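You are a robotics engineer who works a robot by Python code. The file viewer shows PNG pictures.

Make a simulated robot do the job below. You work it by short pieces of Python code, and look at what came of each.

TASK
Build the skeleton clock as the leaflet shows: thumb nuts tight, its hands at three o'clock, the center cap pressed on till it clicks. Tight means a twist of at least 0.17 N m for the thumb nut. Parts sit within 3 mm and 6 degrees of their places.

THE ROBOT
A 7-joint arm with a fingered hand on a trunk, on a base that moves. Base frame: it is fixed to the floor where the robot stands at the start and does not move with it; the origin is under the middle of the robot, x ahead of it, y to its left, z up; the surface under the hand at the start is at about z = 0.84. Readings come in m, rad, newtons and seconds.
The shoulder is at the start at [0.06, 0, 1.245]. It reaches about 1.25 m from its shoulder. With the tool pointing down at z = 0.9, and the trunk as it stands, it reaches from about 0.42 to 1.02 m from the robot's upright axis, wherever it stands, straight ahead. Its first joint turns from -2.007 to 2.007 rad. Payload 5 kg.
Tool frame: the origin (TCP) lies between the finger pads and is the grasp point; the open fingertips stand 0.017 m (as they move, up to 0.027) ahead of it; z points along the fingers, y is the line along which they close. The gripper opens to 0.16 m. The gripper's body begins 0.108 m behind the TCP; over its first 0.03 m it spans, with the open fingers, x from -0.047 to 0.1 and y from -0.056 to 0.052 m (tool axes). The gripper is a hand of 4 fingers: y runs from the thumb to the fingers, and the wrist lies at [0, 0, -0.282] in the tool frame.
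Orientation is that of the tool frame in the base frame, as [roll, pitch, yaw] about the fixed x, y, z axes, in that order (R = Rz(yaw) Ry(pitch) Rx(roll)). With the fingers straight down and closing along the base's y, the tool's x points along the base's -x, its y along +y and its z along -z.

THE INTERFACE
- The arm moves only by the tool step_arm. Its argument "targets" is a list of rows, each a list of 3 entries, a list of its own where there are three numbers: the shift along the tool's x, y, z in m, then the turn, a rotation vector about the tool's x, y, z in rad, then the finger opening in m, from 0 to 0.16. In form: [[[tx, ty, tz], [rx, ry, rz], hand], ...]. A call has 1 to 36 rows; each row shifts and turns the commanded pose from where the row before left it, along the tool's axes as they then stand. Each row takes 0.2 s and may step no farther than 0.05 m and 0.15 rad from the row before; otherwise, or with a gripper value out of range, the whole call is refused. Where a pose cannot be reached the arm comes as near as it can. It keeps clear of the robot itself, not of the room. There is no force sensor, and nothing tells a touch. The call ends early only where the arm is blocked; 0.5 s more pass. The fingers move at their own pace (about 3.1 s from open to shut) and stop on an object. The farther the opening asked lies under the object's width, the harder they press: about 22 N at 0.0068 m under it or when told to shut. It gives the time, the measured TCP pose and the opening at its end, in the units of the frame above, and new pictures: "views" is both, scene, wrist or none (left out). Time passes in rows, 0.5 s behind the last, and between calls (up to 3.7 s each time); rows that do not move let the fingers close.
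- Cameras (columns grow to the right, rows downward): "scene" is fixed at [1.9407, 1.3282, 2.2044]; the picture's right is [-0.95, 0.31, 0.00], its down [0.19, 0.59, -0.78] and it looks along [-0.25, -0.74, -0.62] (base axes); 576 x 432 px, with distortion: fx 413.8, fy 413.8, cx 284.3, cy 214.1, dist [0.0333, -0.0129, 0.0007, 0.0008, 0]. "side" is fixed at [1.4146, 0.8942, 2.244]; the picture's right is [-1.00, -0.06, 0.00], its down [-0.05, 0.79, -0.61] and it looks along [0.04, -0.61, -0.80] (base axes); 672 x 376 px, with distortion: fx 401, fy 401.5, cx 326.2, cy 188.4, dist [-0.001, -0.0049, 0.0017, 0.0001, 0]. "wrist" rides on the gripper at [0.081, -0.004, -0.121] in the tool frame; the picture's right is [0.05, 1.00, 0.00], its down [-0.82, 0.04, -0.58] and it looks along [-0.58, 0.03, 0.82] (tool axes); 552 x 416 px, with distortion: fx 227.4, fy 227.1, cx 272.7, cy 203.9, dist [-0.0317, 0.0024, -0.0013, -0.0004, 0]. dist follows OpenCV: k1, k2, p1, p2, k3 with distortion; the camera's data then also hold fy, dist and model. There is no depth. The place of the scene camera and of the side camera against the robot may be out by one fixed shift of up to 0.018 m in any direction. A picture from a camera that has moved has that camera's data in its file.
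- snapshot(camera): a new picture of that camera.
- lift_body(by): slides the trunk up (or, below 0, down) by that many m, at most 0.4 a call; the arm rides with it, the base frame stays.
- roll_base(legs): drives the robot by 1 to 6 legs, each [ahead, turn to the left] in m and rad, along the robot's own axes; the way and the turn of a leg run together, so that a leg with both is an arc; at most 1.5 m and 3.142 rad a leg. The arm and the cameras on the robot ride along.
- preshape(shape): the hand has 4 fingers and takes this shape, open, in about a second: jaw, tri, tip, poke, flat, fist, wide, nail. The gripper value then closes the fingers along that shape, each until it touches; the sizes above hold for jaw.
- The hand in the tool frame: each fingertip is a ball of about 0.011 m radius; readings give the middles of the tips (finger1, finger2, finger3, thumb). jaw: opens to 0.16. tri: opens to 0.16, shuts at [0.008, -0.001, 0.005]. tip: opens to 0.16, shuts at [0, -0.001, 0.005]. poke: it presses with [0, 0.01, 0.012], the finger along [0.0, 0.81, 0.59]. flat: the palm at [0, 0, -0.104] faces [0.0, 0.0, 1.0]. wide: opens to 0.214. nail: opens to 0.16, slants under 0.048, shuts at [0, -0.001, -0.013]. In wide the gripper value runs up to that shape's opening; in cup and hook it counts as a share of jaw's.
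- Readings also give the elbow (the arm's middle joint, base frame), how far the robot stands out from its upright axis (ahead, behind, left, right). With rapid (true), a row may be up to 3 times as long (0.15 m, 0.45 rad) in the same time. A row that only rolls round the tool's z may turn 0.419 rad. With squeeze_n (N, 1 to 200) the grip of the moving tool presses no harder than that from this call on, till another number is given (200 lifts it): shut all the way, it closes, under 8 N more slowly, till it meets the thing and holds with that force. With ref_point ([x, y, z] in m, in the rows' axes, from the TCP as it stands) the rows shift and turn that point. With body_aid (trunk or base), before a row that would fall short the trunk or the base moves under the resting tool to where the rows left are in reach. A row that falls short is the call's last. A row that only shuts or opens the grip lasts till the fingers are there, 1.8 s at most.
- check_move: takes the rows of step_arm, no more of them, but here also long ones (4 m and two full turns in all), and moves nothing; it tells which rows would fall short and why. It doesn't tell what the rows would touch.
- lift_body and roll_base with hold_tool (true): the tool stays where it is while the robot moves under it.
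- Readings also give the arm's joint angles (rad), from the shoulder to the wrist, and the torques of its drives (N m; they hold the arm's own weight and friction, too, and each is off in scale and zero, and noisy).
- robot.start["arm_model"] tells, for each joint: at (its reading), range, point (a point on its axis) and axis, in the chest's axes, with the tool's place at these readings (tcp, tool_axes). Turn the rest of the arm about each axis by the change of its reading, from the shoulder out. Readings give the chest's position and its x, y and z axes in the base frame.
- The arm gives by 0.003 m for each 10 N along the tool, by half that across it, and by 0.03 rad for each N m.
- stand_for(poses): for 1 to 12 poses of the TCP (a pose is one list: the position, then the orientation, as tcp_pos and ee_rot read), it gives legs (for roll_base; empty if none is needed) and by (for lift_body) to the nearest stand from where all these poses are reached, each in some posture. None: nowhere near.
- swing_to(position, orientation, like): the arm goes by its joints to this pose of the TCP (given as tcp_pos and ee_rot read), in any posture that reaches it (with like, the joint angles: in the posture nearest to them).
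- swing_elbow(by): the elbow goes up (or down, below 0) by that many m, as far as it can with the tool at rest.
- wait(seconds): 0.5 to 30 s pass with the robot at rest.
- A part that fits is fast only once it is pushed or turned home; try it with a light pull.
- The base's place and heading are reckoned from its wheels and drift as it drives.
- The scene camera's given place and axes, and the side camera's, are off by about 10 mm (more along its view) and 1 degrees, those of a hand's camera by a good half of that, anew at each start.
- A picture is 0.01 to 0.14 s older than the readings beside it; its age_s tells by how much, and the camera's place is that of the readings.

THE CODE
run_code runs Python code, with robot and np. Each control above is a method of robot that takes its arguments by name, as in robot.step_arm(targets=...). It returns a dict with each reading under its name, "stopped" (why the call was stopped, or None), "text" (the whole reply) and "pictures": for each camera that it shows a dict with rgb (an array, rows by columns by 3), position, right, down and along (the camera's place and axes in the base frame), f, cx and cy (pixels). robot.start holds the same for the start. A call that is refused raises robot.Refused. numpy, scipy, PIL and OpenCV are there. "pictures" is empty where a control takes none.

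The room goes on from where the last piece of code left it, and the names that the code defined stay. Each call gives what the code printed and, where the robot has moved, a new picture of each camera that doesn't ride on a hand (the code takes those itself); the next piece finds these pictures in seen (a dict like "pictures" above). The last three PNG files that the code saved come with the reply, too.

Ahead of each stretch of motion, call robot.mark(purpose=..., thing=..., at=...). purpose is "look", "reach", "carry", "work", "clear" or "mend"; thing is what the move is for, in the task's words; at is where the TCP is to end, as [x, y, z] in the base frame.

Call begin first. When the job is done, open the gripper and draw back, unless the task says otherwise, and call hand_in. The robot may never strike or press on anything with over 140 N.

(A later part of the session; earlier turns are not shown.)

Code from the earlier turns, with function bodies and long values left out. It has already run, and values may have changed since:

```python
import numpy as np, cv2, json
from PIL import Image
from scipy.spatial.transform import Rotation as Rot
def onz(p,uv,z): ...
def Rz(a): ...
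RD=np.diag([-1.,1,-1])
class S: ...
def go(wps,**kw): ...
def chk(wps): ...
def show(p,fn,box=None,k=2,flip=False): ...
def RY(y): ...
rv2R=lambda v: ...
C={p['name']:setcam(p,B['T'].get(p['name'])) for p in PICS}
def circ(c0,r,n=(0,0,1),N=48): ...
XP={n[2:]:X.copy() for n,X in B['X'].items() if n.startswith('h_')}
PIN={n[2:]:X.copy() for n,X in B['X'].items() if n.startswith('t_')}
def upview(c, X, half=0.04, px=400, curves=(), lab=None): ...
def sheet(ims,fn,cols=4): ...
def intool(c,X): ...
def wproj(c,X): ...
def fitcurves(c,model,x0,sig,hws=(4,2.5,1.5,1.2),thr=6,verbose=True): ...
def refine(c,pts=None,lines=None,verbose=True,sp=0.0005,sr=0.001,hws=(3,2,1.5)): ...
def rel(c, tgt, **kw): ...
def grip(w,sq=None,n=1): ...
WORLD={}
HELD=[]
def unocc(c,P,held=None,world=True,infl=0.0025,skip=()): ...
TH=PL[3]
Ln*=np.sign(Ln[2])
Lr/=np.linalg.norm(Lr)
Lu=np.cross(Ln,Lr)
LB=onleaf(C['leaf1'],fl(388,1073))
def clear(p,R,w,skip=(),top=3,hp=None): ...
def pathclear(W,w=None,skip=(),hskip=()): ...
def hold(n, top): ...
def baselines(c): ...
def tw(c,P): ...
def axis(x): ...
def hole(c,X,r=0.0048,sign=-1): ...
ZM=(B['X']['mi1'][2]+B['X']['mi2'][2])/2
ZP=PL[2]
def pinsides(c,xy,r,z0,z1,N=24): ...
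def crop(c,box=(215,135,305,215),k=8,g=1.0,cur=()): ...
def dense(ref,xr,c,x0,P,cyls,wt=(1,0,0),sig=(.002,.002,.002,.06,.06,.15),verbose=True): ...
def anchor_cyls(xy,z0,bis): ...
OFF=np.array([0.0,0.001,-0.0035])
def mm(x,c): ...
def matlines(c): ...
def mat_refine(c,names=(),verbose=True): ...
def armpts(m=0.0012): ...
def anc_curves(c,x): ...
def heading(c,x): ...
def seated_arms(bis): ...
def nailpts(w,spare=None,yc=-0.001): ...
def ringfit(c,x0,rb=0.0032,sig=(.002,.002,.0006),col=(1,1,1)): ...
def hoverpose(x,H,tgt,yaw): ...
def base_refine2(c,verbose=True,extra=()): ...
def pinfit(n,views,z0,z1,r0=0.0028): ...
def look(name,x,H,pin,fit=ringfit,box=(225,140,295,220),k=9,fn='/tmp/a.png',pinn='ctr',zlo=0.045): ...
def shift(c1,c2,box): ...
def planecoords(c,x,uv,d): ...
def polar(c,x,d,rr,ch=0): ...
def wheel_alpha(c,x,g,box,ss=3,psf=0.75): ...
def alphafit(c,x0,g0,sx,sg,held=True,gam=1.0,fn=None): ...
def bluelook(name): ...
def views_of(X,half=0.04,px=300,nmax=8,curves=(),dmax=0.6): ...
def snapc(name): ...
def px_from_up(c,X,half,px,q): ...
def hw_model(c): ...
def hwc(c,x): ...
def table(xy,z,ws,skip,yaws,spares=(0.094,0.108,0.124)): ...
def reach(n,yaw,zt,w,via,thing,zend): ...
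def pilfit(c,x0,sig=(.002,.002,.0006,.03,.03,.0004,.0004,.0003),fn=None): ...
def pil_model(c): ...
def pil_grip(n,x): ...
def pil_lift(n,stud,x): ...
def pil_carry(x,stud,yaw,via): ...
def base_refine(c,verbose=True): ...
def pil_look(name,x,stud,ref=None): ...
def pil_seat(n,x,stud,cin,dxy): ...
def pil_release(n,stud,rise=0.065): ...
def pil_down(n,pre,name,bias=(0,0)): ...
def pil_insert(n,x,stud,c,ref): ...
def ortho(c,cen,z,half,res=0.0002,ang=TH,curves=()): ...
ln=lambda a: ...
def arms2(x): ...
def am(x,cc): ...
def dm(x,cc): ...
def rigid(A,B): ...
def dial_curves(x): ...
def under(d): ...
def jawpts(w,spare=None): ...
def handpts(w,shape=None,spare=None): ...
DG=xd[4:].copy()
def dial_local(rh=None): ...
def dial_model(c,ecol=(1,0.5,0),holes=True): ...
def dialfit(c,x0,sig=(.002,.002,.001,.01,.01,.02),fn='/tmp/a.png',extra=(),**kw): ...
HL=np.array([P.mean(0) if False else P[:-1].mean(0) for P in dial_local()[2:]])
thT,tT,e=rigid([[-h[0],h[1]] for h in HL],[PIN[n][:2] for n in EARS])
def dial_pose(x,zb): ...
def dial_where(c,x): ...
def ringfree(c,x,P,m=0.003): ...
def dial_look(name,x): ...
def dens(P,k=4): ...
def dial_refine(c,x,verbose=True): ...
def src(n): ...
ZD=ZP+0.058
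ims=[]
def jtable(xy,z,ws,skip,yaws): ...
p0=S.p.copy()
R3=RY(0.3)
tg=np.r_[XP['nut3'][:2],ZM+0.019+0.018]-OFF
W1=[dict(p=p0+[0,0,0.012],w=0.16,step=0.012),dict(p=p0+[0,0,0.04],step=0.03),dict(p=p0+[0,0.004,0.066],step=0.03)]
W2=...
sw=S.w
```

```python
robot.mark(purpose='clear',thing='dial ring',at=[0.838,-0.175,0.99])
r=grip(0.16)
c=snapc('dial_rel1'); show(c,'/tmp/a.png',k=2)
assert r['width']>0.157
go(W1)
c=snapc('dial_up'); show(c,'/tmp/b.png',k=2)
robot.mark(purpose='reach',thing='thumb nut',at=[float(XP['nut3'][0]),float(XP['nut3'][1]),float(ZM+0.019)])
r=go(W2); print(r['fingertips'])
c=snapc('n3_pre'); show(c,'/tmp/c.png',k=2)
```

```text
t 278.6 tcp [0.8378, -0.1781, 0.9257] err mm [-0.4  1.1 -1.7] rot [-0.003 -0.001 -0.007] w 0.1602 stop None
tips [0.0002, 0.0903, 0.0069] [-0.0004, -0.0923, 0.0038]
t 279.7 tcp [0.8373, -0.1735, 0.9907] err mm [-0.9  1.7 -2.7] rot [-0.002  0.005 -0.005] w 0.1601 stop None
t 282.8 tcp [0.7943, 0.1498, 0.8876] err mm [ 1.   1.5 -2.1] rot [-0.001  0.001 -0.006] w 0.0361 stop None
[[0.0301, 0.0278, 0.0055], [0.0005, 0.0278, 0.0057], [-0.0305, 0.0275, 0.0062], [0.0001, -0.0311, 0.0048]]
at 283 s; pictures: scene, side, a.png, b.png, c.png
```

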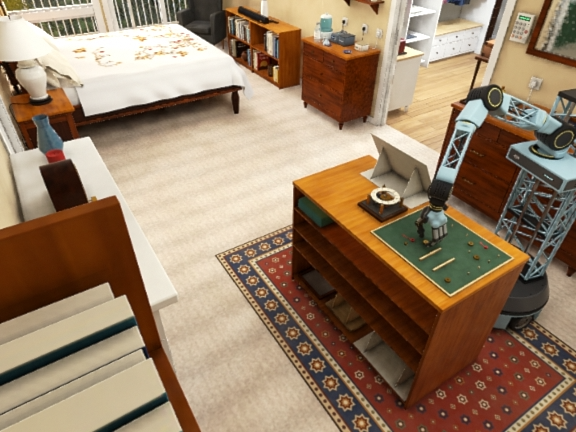

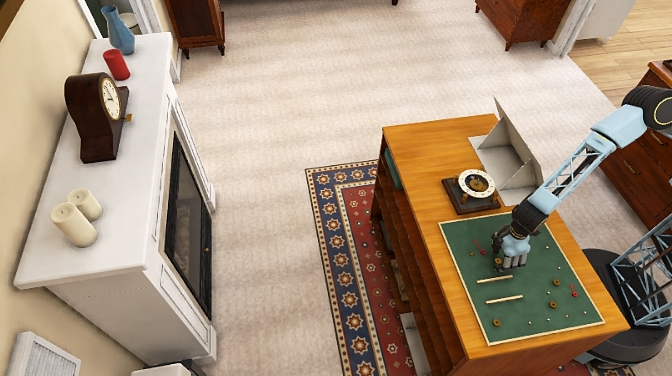

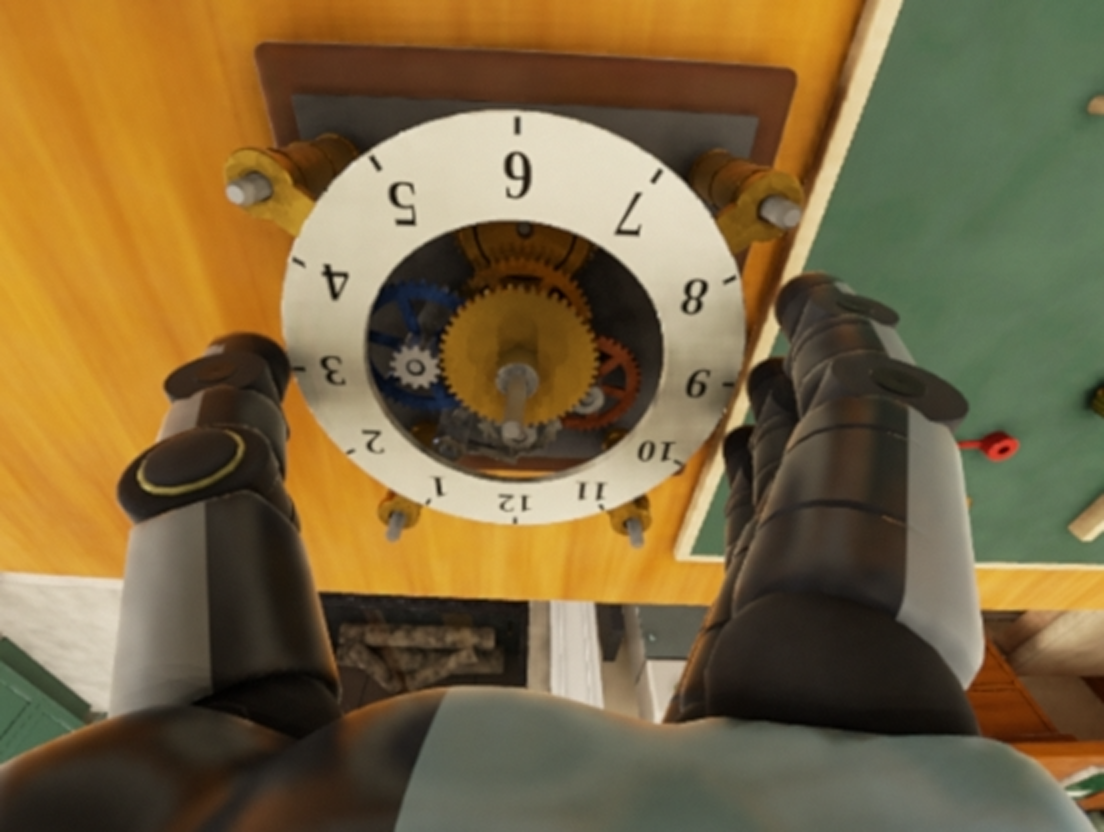

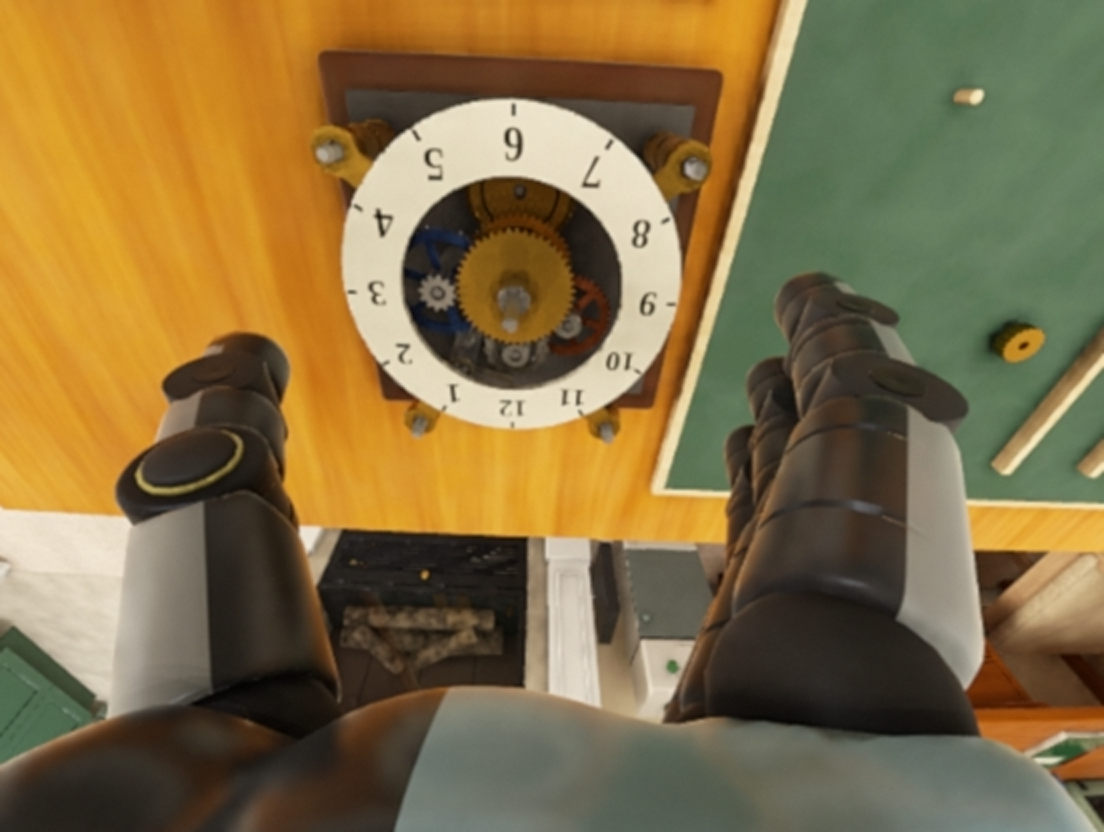

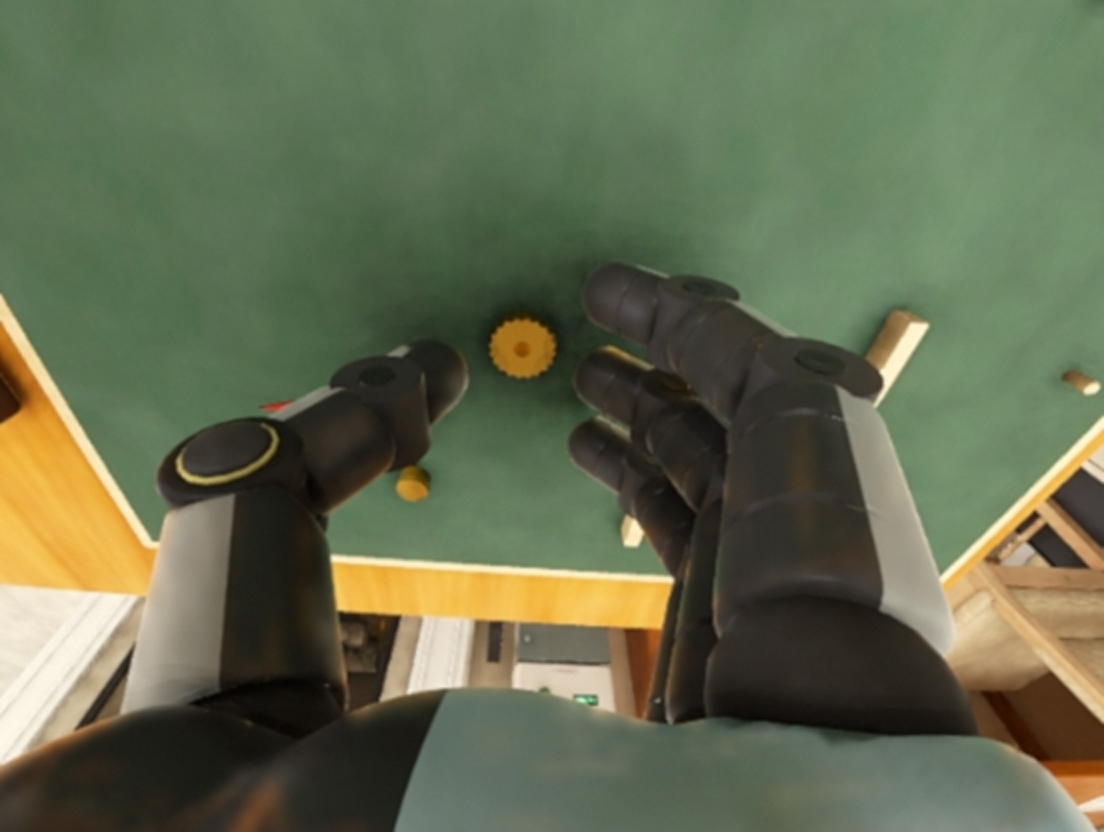

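```python
WORLD.pop('hptr',None)
def nutfit_w(c,X0,sz=0.0003,fn=None,verbose=True):
    # nut top centre in the world, from its bore and its knurled rim
    MKn={}
    def m(x):
        P=circ(x[:3],x[3],(0,0,-1),N=80); B=circ(x[:3],0.00315,(0,0,-1),N=24)
        if not MKn: MKn[0]=unocc(c,P,held=[],world=False,infl=0.0015)
        return [(P,(-1,-0.4,0.2),MKn[0]),(B,(1,1,0.3),None)]
    x=fitcurves(c,m,list(X0)+[0.012],[0.002,0.002,sz,0.0003],hws=(3,2,1.5),thr=4,verbose=verbose)
    if fn:
        u=wproj(c,x[:3])[0]; b=(u[0]-40,u[1]-35,u[0]+40,u[1]+35); sheet([crop(c,b,7,1.3,[circ(x[:3],x[3]),circ(x[:3],0.00315)]),crop(c,b,7,1.3)],fn,2)
    return x
c=mat_refine(C['n3_pre'])
x=nutfit_w(c,XP['nut3'],fn='/tmp/a.png'); print('nut-XP',np.round((x[:3]-XP['nut3'])*1e3,2),'in tool',np.round(intool(c,x[:3])*1e3,2), 'tcp',c['T'][0], 'height above mat',c['T'][0][2]-ZM)
# seated dial
c=C['dial_up']
def dial_world(d): 
    R=Rz(d[3])@RD; return [np.array(d[:3])+P@R.T for P in dial_local()]
def dialmask(c,cur):
    out=[]
    for i,P in enumerate(cur[:2]):
        k=unocc(c,P,held=[] if not HELD else None,world=False,infl=0.003); far=((P-c['position'])[:,:2]*(P-P.mean(0))[:,:2]).sum(1)>0
        out.append(k&(far if i==0 else ~far))
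    return out
c=base_refine(c)
cur=dial_world([*PIN['ctr'][:2],ZD,TH]); mk=dialmask(c,cur)
d=fitcurves(c,lambda d:[(P,k,m) for P,k,m in zip(dial_world([*d,TH])[:2],[(-0.3,-0.6,-1),(0.3,0.6,1)],mk)],[*PIN['ctr'][:2],ZD],[0.002,0.002,0.002],thr=15)
print('dial-ctr',np.round((d[:2]-PIN['ctr'][:2])*1e3,2),'top above plate',(d[2]-ZP)*1e3)
cur=dial_world([*d,TH])+[circ(PIN[s],0.003) for s in ('sBL','sBR','sTL','sTR','ctr')]
Image.fromarray(crop(c,(140,15,380,230),5,1.2,cur)).save('/tmp/b.png')
```

```text
refine [-0.57 -0.14 -0.49] [-0.2  0.3  0.1] pts {} lines [8, 15, 12, 0] med 0.17
fit [0.7933 0.1491 0.8622 0.0122] sd [0.0002 0.0001 0.0003 0.0001] n [81, 25] med px 0.21
nut-XP [ 0.03 -0.18  0.01] in tool [-0.01 -0.26 24.88] tcp [0.7933 0.1494 0.8871] height above mat 0.03793319553212626
refine [0.28 0.5  0.1 ] [ 0.1 -0.1  0.1] pts {} lines [4, 1, 2, 28, 0] med 0.39
fit [ 0.8358 -0.1799  0.9226] sd [0.     0.     0.0001] n [145, 34] med px 0.14
dial-ctr [ 0.73 -0.54] top above plate 57.41082464397829
at 283 s; pictures: a.png, b.png
```

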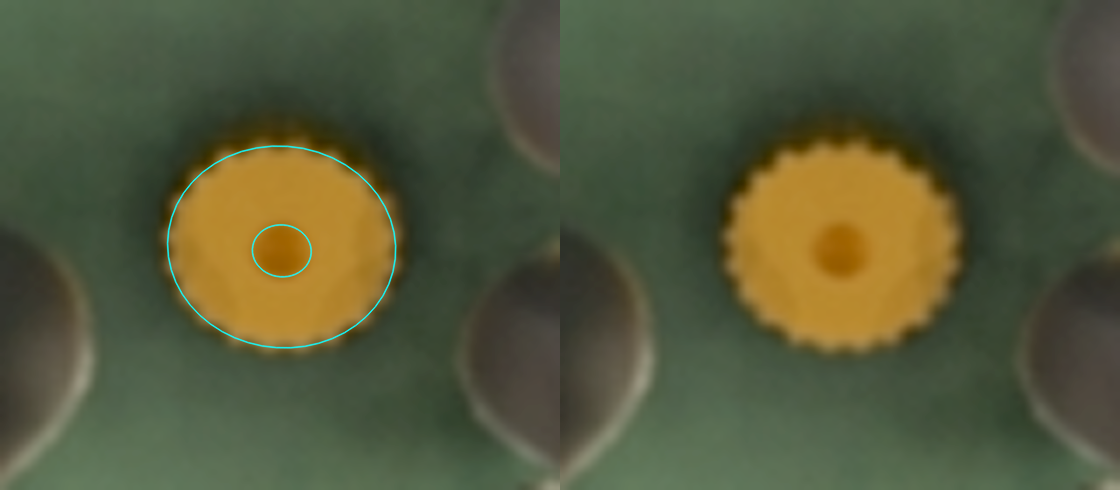

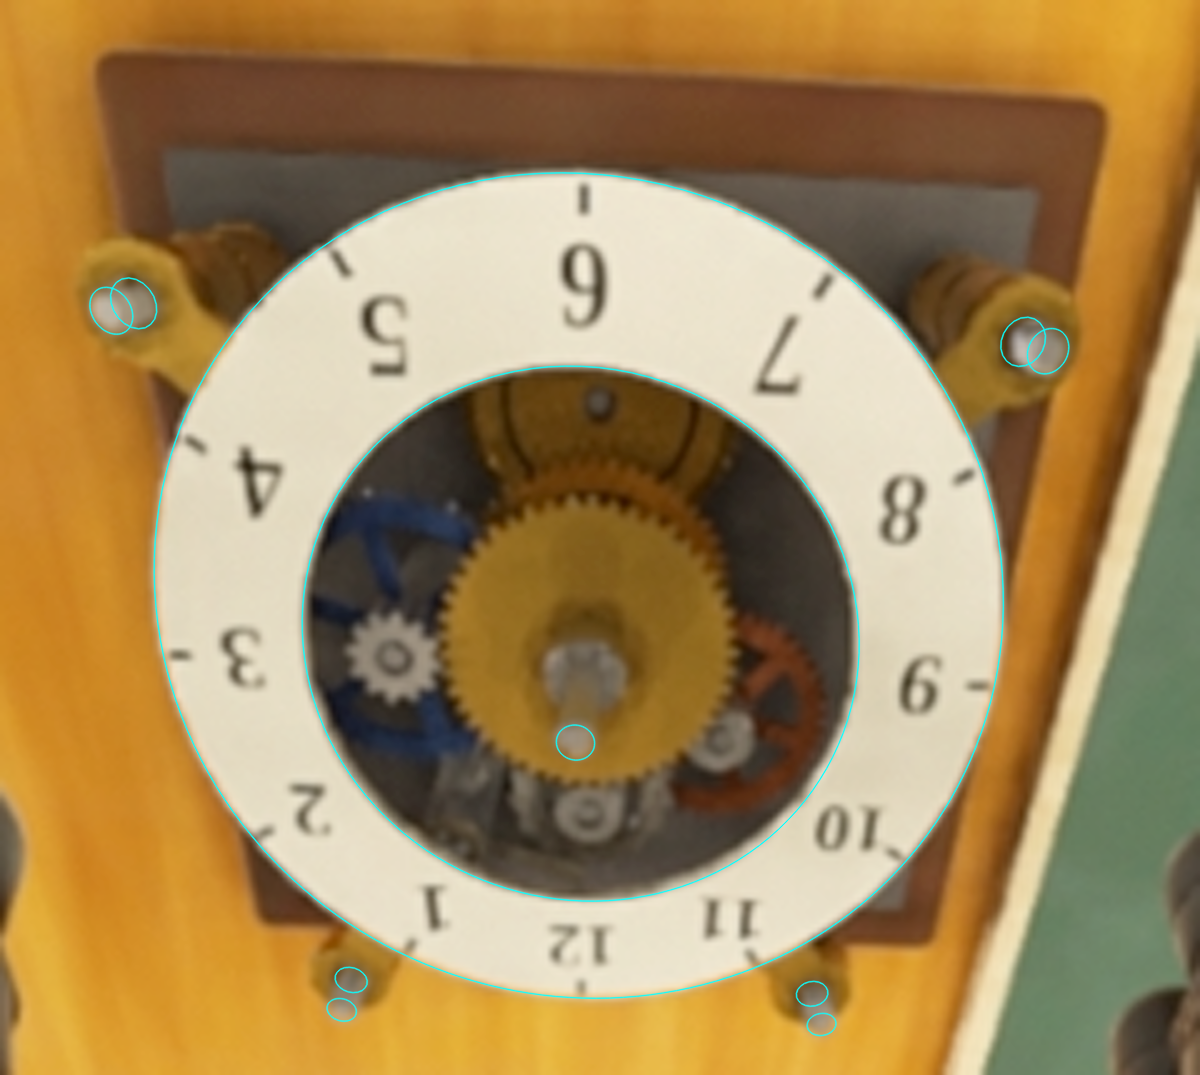

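```python
c=mat_refine(C['n3_pre'],verbose=False)
tgt=np.r_[x[:2],ZM+0.0182]+c['T'][1]@[0,0.0009,0]
print(S.last['joint torques'])
w=rel(c,tgt); go([dict(p=w['p']+[0,0,0.005],step=0.015),dict(p=w['p'],step=0.005)]); print(S.last['joint torques'],S.last['fingertips'])
c=mat_refine(snapc('n3_down')); x=nutfit_w(c,XP['nut3'],fn='/tmp/a.png'); print('in tool',np.round(intool(c,x[:3])*1e3,2),'height above mat',c['T'][0][2]-ZM)
Image.fromarray(crop(c,(180,110,360,260),6,1.3)).save('/tmp/b.png')
```

```text
[-1.79, -32.13, 10.19, -3.29, -0.24, -0.13, -0.04]
t 283.7 tcp [0.7941, 0.1515, 0.8694] err mm [ 1.   2.6 -0.6] rot [-0.    -0.001 -0.006] w 0.0356 stop None
[-0.91, -32.53, 9.65, -2.54, -0.13, -0.08, 0.03] [[0.03, 0.0299, 0.0063], [0.0005, 0.0278, 0.0057], [-0.0294, 0.0284, 0.0059], [0.0001, -0.0311, 0.0048]]
refine [-0.52  0.01 -0.43] [0.1 0.5 0.1] pts {} lines [7, 14, 10, 0] med 0.08
fit [0.793  0.1495 0.8623 0.0122] sd [0.0002 0.0001 0.0003 0.0001] n [81, 25] med px 0.2
in tool [ 0.27 -1.83  6.92] height above mat 0.02003777210965052
at 284 s; pictures: scene, side, a.png, b.png
```

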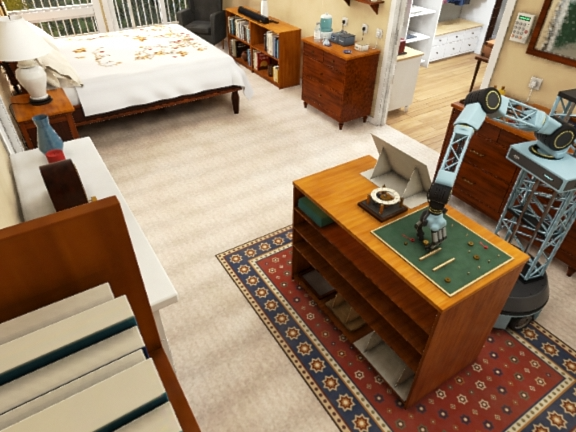

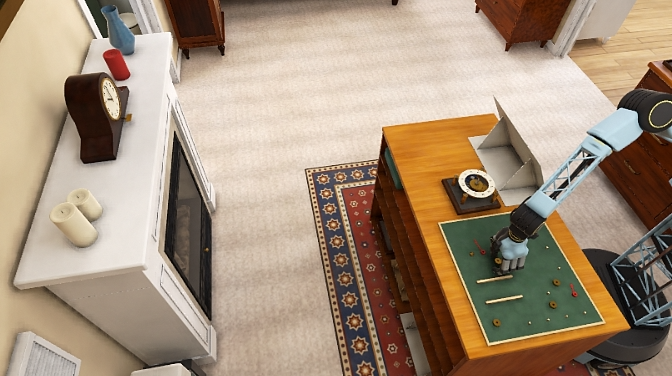

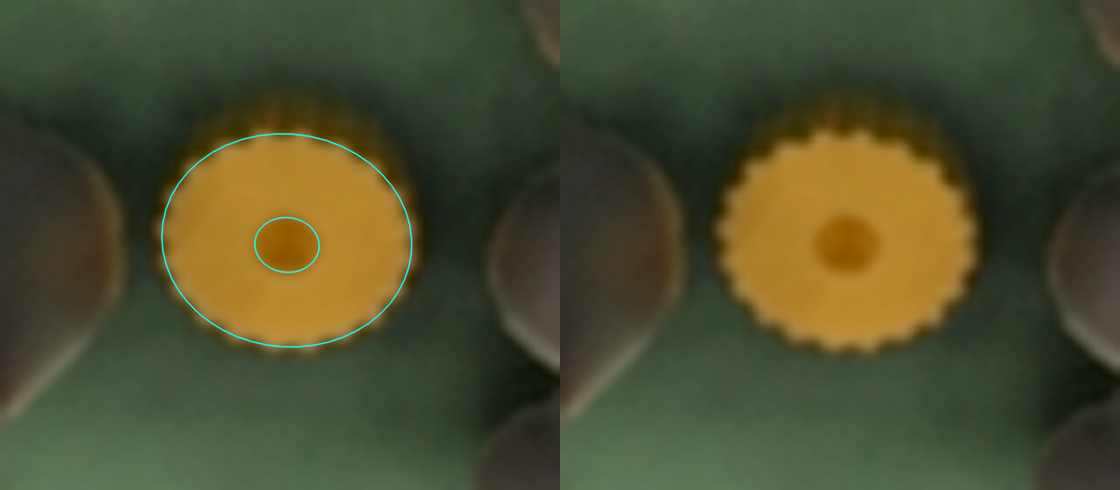

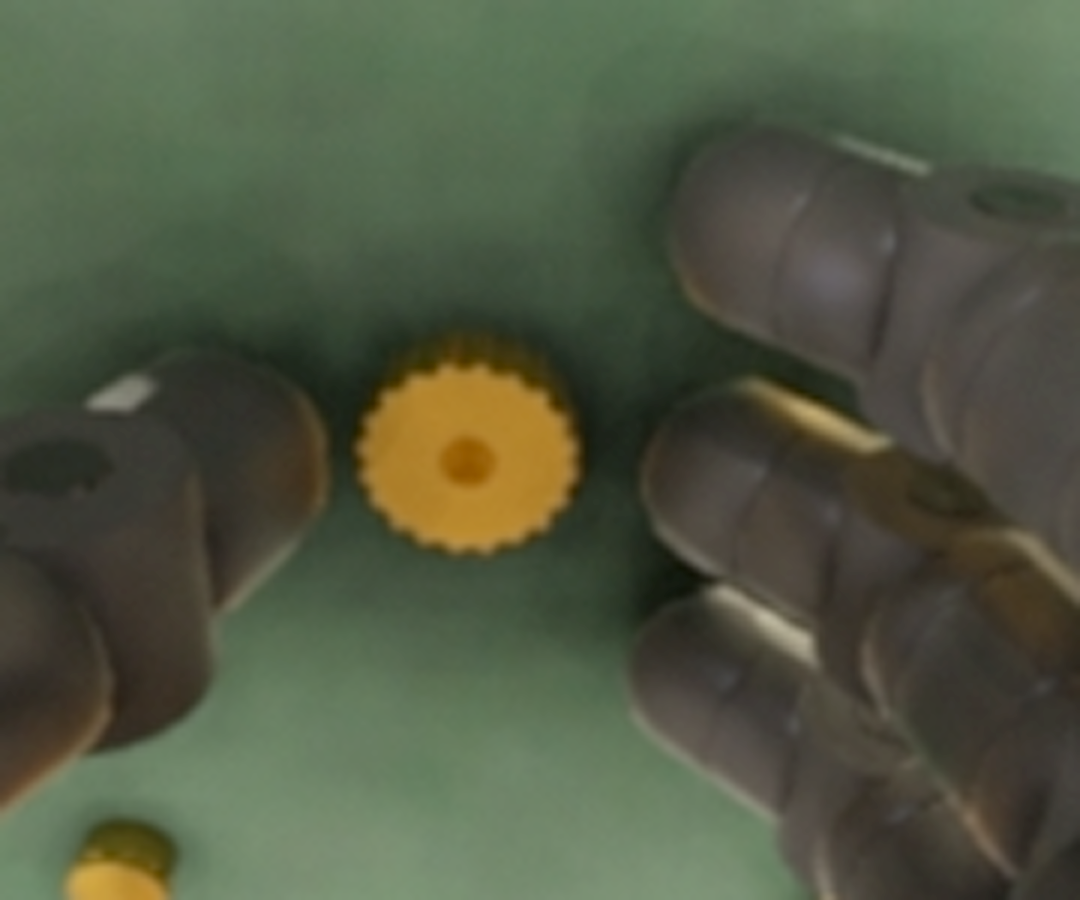

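```python
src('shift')
a,b=C['n3_pre'],C['n3_down']
for nm,box in (('f1',(305,140,350,170)),('f2',(298,180,325,205)),('f3',(292,215,315,240)),('th',(185,178,228,215))):
    try: print(nm,shift(a,b,box))
    except Exception as e: print(nm,e)
sheet([crop(a,(180,120,360,250),4,1.5),crop(b,(180,120,360,250),4,1.5)],'/tmp/a.png',2)
print(a['T'][0],b['T'][0],a['tp'],b['tp'])
```

```text
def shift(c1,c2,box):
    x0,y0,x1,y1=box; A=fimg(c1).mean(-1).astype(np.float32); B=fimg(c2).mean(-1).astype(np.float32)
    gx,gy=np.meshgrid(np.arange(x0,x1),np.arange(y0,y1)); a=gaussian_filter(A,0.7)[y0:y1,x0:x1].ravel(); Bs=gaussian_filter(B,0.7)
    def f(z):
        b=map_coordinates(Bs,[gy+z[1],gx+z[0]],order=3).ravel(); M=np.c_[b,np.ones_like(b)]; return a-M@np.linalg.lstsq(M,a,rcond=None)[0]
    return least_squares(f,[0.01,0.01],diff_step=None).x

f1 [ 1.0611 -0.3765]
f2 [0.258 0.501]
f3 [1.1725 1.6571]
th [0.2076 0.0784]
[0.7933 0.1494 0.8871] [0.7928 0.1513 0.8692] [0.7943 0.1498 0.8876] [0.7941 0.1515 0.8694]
at 284 s; pictures: a.png
```

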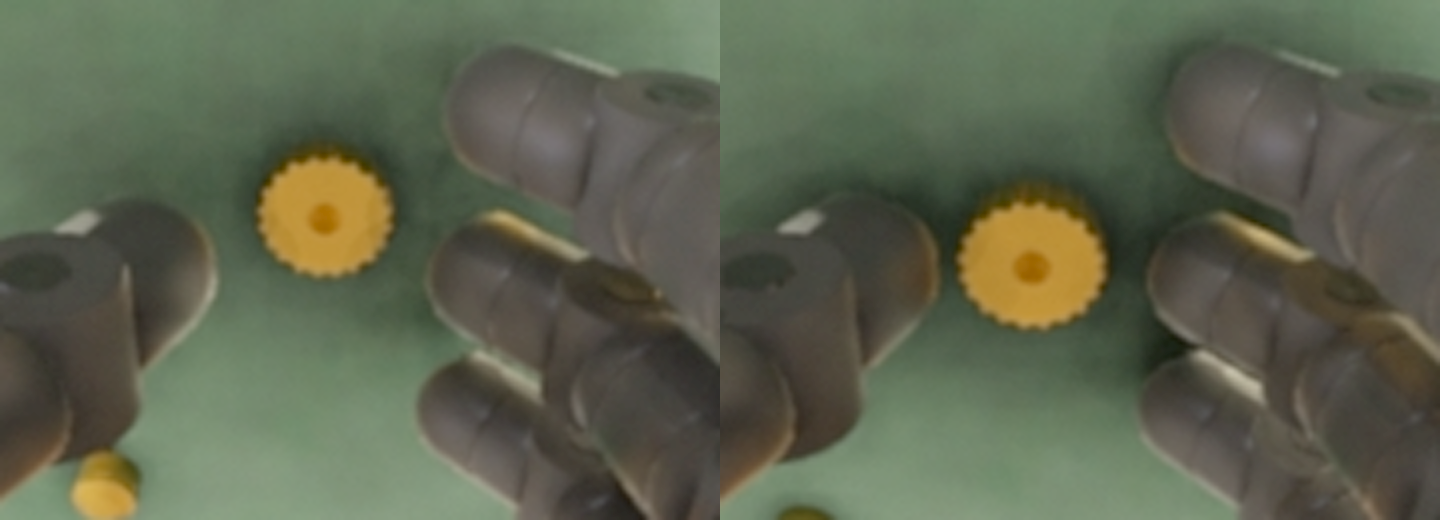

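```python
r=go([dict(p=S.p+[0,0,0.0025]+S.R@[0,-0.0008,0])],squeeze_n=6)
r=grip(0.0,6,n=2); print(r['fingertips'],r['joint torques'])
c=mat_refine(snapc('n3_grip')); x=nutfit_w(c,XP['nut3'],sz=0.001,fn='/tmp/a.png'); print('in tool',np.round(intool(c,x[:3])*1e3,2),'height above mat',c['T'][0][2]-ZM)
Image.fromarray(crop(c,(180,110,360,260),6,1.3)).save('/tmp/b.png')
```

```text
t 284.3 tcp [0.7937, 0.1504, 0.8711] err mm [ 0.4  2.2 -1.4] rot [-0.    -0.001 -0.006] w 0.0355 stop None
t 285.8 tcp [0.7936, 0.1507, 0.8711] err mm [ 0.3  2.5 -1.4] rot [-0.    -0.001 -0.006] w 0.0136 stop None
tips [0.0, 0.0221, 0.0067] [-0.001, -0.0235, 0.0038]
[[0.0296, 0.0084, 0.0073], [0.0, 0.0221, 0.0067], [-0.0298, 0.0097, 0.0064], [-0.001, -0.0235, 0.0038]] [-1.93, -32.11, 9.96, -3.13, -0.09, -0.05, -0.02]
refine [ 0.14 -0.61  0.02] [-0.7 -0.3 -0.3] pts {} lines [7, 13, 11, 0] med 0.14
fit [0.7925 0.1511 0.8625 0.0122] sd [0.0006 0.0002 0.001  0.0001] n [44, 25] med px 0.25
in tool [0.16 1.   8.8 ] height above mat 0.02213466590107338
at 286 s; pictures: scene, side, a.png, b.png
```

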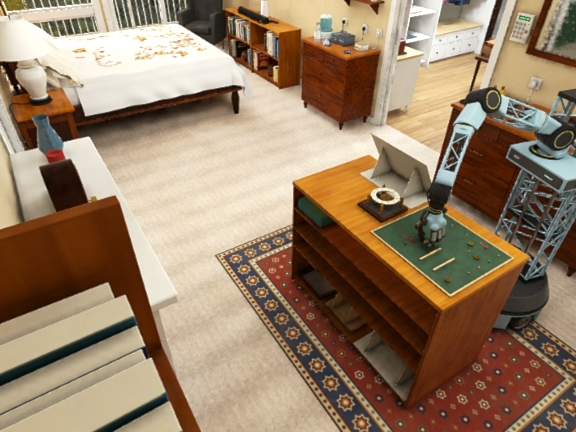

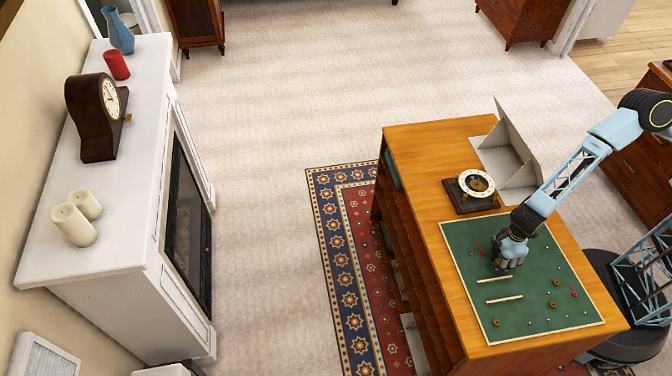

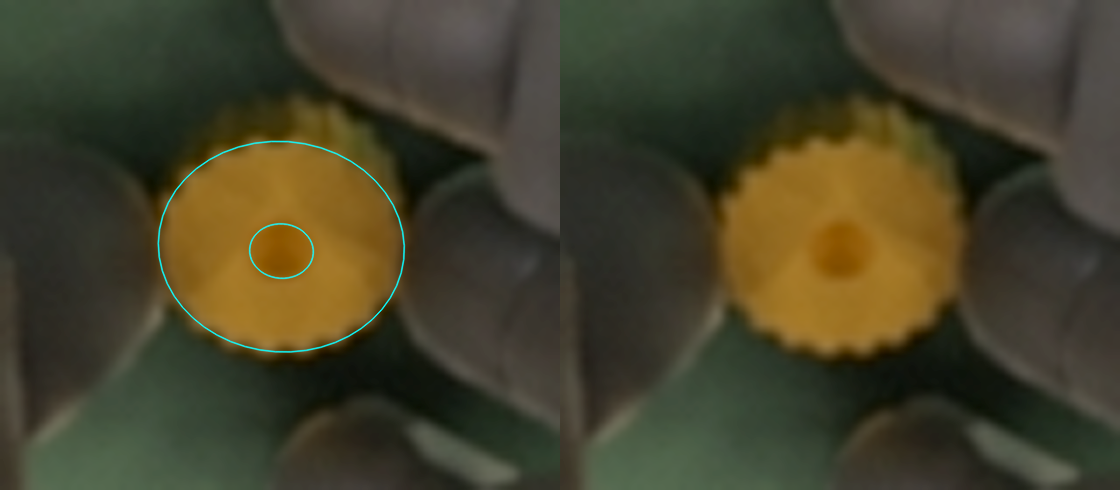

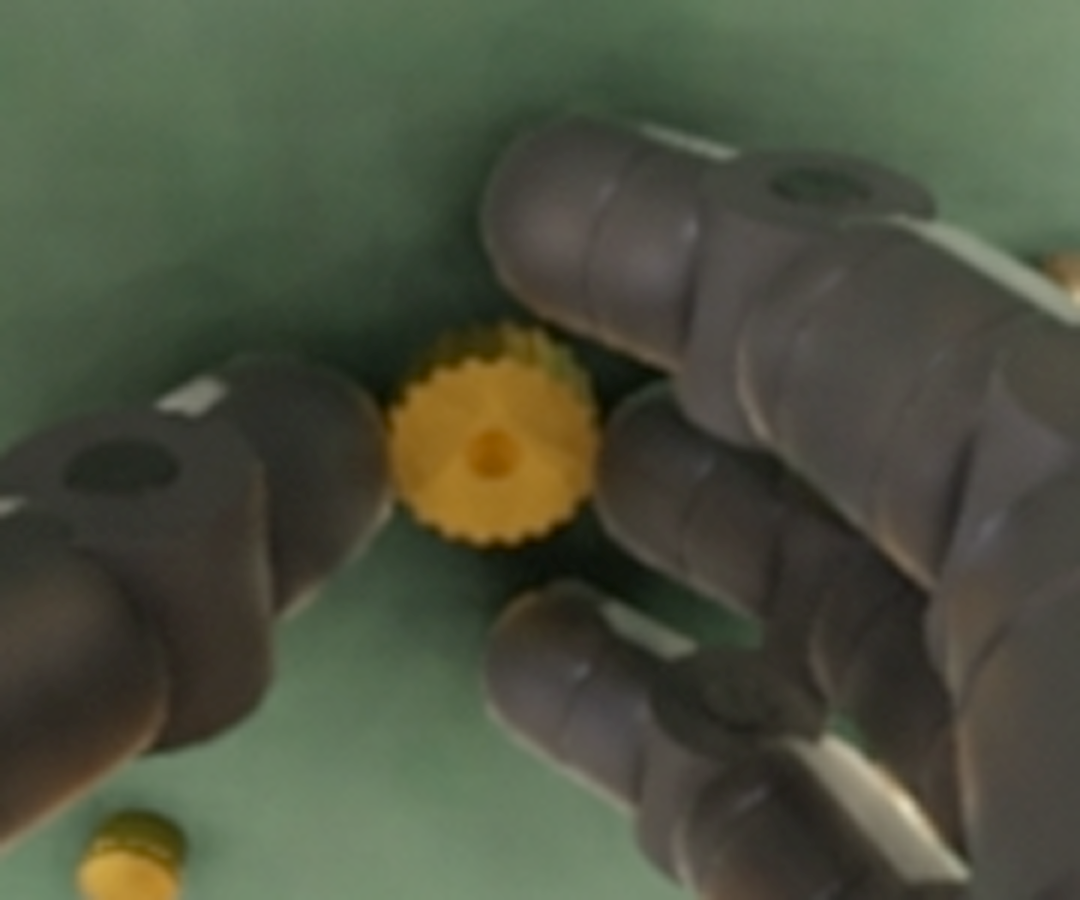

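```python
robot.mark(purpose='carry',thing='thumb nut',at=[float(PIN['sTL'][0]),float(PIN['sTL'][1]),float(ZD+0.03)])
r=go([dict(p=S.p+[0,0,0.016],step=0.008),dict(p=S.p+[0.002,-0.003,0.04],step=0.024)]); print(r['fingertips'])
def nutfit(c,x0,sig=(.002,.002,.001,.05,.05),fn=None,verbose=True,rr=0.0122):
    MKn={}
    def m(x):
        a_=axis(x); P=tw(c,circ(x[:3],rr,a_,N=80)); B=tw(c,circ(x[:3],0.00315,a_,N=24))
        if not MKn: MKn[0]=np.abs(intool(c,P)[:,1]-x[1])<0.0105
        return [(P,(-1,-0.6,0.0),MKn[0]),(B,(1,1,0.3),None)]
    x=fitcurves(c,m,list(x0[:5]),list(sig),hws=(3,2,1.5),thr=4,verbose=verbose)
    if fn:
        a_=axis(x); b=(222,145,302,215); sheet([crop(c,b,7,1.4,[tw(c,circ(x[:3],rr,a_)),tw(c,circ(x[:3],0.00315,a_)),(tw(c,circ(x[:3]+a_*0.009,rr,a_)),(255,0,0))]),crop(c,b,7,1.4)],fn,2)
    return x
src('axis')
c=snapc('n3_lift'); xn=nutfit(c,[0.0002,0.001,0.0088,0,0],fn='/tmp/a.png'); print(axis(xn))
print('shift',shift(C['n3_grip'],c,(250,175,275,197)))
```

```text
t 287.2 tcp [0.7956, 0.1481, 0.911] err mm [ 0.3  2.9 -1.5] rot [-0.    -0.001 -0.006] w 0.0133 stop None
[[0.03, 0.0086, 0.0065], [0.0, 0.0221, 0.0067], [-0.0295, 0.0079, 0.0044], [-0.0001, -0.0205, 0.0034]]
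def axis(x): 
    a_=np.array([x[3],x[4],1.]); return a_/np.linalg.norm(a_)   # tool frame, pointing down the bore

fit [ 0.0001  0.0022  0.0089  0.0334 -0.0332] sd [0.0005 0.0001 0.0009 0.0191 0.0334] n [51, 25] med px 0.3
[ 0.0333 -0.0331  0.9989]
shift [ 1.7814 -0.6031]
at 287 s; pictures: scene, side, a.png
```

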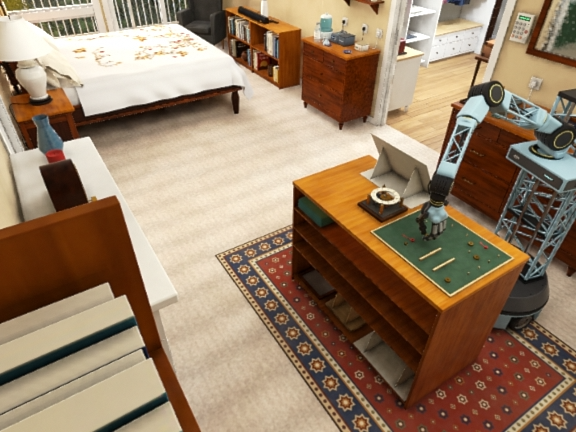

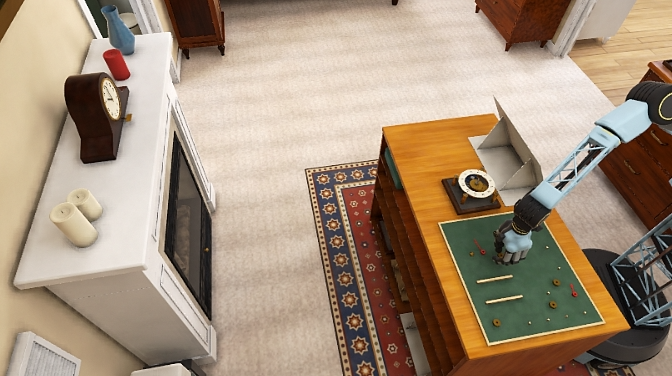

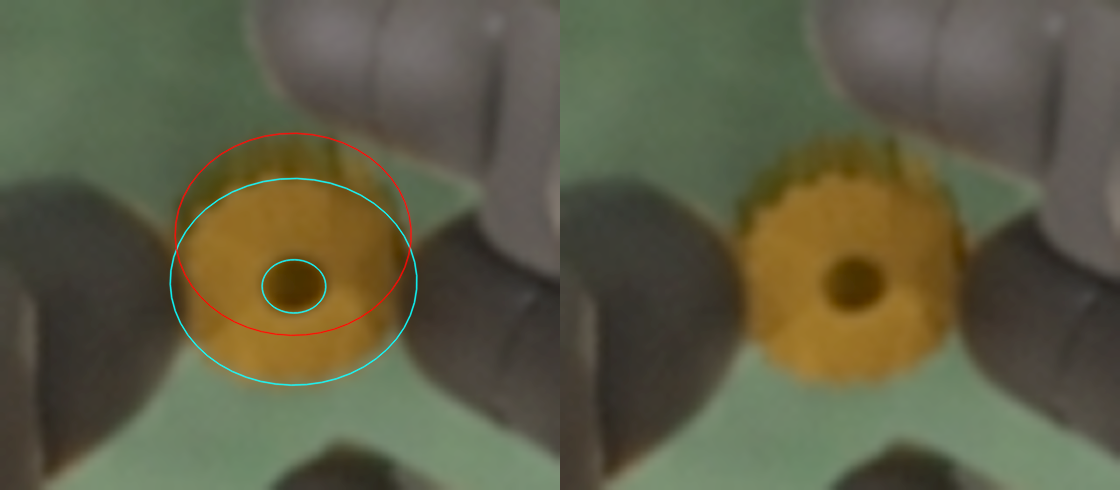

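```python
def nutfit(c,x0,sig=(.002,.002,.001,.05,.05),fn=None,verbose=True,rr=0.0122,hk=None,lowk='edge'):
    MKn={}; hk=hk or HK
    def m(x):
        a_=axis(x); P0=circ(x[:3],rr,a_,N=80); B=circ(x[:3],0.00315,a_,N=24); L0=circ(x[:3]+a_*hk,rr,a_,N=80)
        if not MKn:
            MKn[0]=np.abs(P0[:,1]-x[1])<0.0095; MKn[1]=(L0[:,0]>x[0]+0.005)&(L0[:,1]-x[1]<0.003)
        return [(tw(c,P0),(-1,-0.5,0.0) ,MKn[0]&(P0[:,0]>x[0])),(tw(c,P0),'edge',MKn[0]&(P0[:,0]<x[0])),(tw(c,B),(1,1,0.3),None),(tw(c,L0),lowk,MKn[1])]
    x=fitcurves(c,m,list(x0[:5]),list(sig),hws=(2.5,1.5,1.3),thr=3,verbose=verbose)
    if fn:
        a_=axis(x); b=(222,145,302,215); sheet([crop(c,b,7,1.4,[tw(c,circ(x[:3],rr,a_)),tw(c,circ(x[:3],0.00315,a_)),(tw(c,circ(x[:3]+a_*hk,rr,a_)),(255,0,0))]),crop(c,b,7,1.4)],fn,2)
    return x
HK=0.009
for hk in (0.008,0.009,0.010):
    for n,z in (('n3_pre',0.0249),('n3_down',0.0069),('n3_grip',0.0088),('n3_lift',0.0088)):
        c=C[n]; print(hk,n,end=' '); xx=nutfit(c,[0,{'n3_pre':-0.0003,'n3_down':-0.0018,'n3_grip':0.001,'n3_lift':0.0022}[n],z,0,0],hk=hk,sig=(.002,.002,.0005,.05,.05))
DW=np.r_[PIN['ctr'][:2],ZD,TH]
def clock_refine(c,verbose=True,studs=(),plate=True):
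    cur=dial_world(DW); mk=dialmask(c,cur)
    for i in (0,1):
        mk[i]&=unocc(c,cur[i],skip=[k for k in WORLD if not(k.startswith('pin_s') or k.startswith('snut') or k in('pin_ctr','hh_on','mh_on'))],infl=0.002)
    L=[(cur[0],(-0.3,-0.6,-1),mk[0]),(cur[1],(0.3,0.6,1),mk[1])]
    if plate: L+=baselines(c)
    for n in studs:
        for P in pinsides(c,PIN[n][:2],0.003,ZD+0.002,PIN[n][2]-0.002,N=6): L.append((P,'edge',unocc(c,P,skip=['pin_'+n,'dial'],infl=0.001)))
    return refine(c,None,L,verbose=verbose,sp=0.0008)
ims=[]
for n in ('dial_rel1','dial_up'):
    c=clock_refine(C[n])
    for s in ('sBR','sBL','sTR','sTL','ctr'):
        ims.append(upview(c,PIN[s]-[0,0,0.006],0.016,240,pinsides(c,PIN[s][:2],0.003,ZD,PIN[s][2])+[circ(PIN[s],0.003)],lab=s))
sheet(ims,'/tmp/a.png',5)
```

```text
0.008 n3_pre fit [-0.0051 -0.0006  0.0344 -0.1788  0.0419] sd [0.0005 0.0001 0.0009 0.0195 0.0337] n [23, 24, 25, 18] med px 0.2
0.008 n3_down fit [ 0.0001 -0.0018  0.0073 -0.0097  0.0254] sd [0.0004 0.0001 0.0006 0.0156 0.0224] n [23, 24, 25, 18] med px 0.26
0.008 n3_grip fit [0.0003 0.001  0.0087 0.0068 0.0001] sd [0.0003 0.0001 0.0005 0.0115 0.0176] n [23, 24, 25, 18] med px 0.24
0.008 n3_lift fit [ 0.0001  0.0022  0.009   0.044  -0.0986] sd [0.0003 0.0001 0.0005 0.0115 0.0207] n [23, 24, 25, 18] med px 0.18
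0.009 n3_pre fit [-0.001  -0.0004  0.0268 -0.0329  0.0044] sd [0.0005 0.0001 0.0009 0.0167 0.0249] n [23, 24, 25, 16] med px 0.22
0.009 n3_down fit [-0.0015 -0.002   0.0098 -0.0511  0.0199] sd [0.0004 0.0001 0.0007 0.0148 0.0227] n [23, 24, 25, 18] med px 0.24
0.009 n3_grip fit [-0.0007  0.001   0.0102 -0.0183  0.0038] sd [0.0004 0.0001 0.0007 0.0127 0.019 ] n [23, 24, 25, 18] med px 0.21
0.009 n3_lift fit [-0.0016  0.0022  0.0118  0.006  -0.0937] sd [0.0004 0.0001 0.0007 0.0144 0.0215] n [23, 24, 25, 18] med px 0.19
0.01 n3_pre fit [-0.005  -0.0006  0.0341 -0.1732  0.1047] sd [0.0004 0.0001 0.0008 0.0138 0.023 ] n [23, 24, 25, 18] med px 0.22
0.01 n3_down fit [-0.0026 -0.002   0.0116 -0.083   0.0227] sd [0.0004 0.0001 0.0007 0.0128 0.0211] n [23, 24, 25, 18] med px 0.21
0.01 n3_grip fit [-0.0021  0.0009  0.0125 -0.0539 -0.0034] sd [0.0004 0.0001 0.0007 0.0125 0.0203] n [23, 24, 25, 18] med px 0.2
0.01 n3_lift fit [-0.003   0.002   0.0142 -0.0209 -0.0802] sd [0.0004 0.0001 0.0007 0.0136 0.0209] n [23, 24, 25, 18] med px 0.19
refine [-1.32  1.21  0.3 ] [ 0.6 -2.9  0.5] pts {} lines [142, 34, 2, 0, 2, 29] med 0.38
refine [-0.59  1.01  0.47] [ 0.3 -3.5  0.3] pts {} lines [145, 34, 4, 1, 2, 28] med 0.38
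at 287 s; pictures: a.png
```

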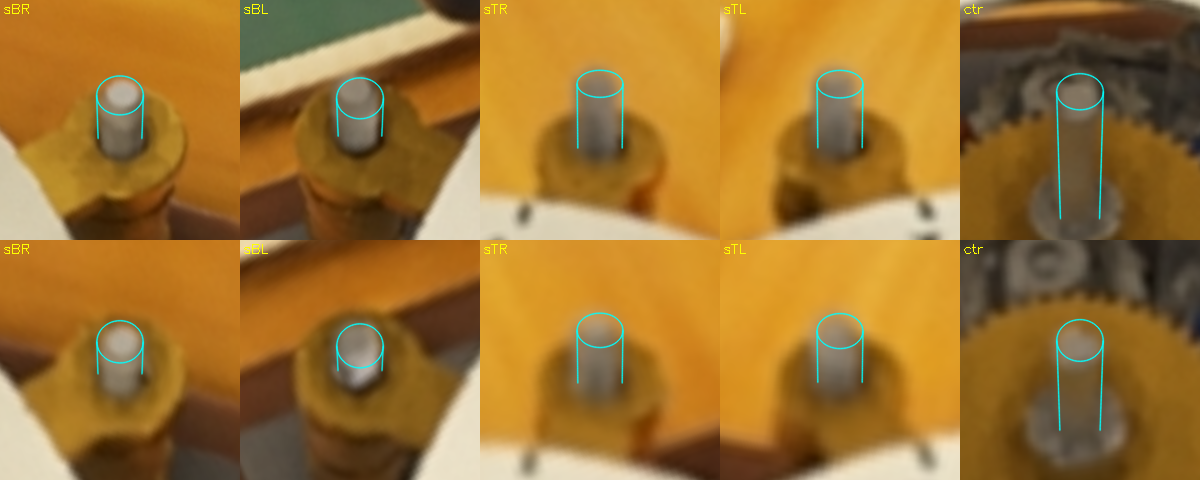

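```python
HK=0.008; HN=0.013
xn=nutfit(C['n3_lift'],[0.0001,0.0022,0.009,0.04,-0.09],sig=(.002,.002,.0005,.05,.08))
xn[3]*=0.6; xn[4]*=0.9
hold('nut',xn[:3])
H_=hoverpose(xn,HN,PIN['sTL']+[0,0,0.019],1.3)
Rm=S.R@rv2R(0.75*Rot.from_matrix(S.R.T@H_['R']).as_rotvec())
W=[dict(p=[0.815,0.11,0.955],R=S.R@rv2R(0.2*Rot.from_matrix(S.R.T@H_['R']).as_rotvec())),dict(p=[0.872,-0.04,0.99],R=Rm),dict(p=H_['p']+[-0.003,0.018,0.008],R=H_['R'],step=0.03),dict(p=H_['p'],step=0.012)]
m=pathclear(W,w=0.022); r=chk(W); print(H_['p'])
assert m>8 and 'every row' in r['text']
r=go(W); print(r["joints allow a turn about the tool's z of"],r['joint torques'])
c=snapc('n3_h1'); show(c,'/tmp/a.png',k=2)
```

```text
fit [ 0.0001  0.0022  0.0091  0.043  -0.1031] sd [0.0003 0.0001 0.0004 0.0108 0.0194] n [23, 24, 25, 18] med px 0.17
[0.815 0.11  0.955] (40.6, 'nut3', 'f20') (35.4, 'nut3', 'held')
[ 0.872 -0.04   0.99 ] (64.5, 'pin_sTL', 'th0') (72.0, 'pin_sTL', 'held')
[ 0.892 -0.097  0.986] (39.0, 'pin_sTL', 'th0') (30.3, 'pin_sTL', 'held')
[ 0.895 -0.115  0.978] (32.7, 'pin_sTL', 'f20') (23.2, 'pin_sTL', 'held')
every row is in reach
fingertips at the last pose, as now bent (base frame): [[0.878, -0.139, 0.971], [0.873, -0.107, 0.972], [0.895, -0.082, 0.973], [0.913, -0.118, 0.972]]
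[ 0.8948 -0.115   0.9784]
t 289.9 tcp [0.894, -0.1122, 0.9784] err mm [-0.8  2.8  0. ] rot [ 0.001  0.005 -0.005] w 0.0 stop None
[6.283, -0.524] [-2.07, -35.39, 11.6, -2.75, -0.18, 0.02, 0.13]
at 290 s; pictures: scene, side, a.png
```

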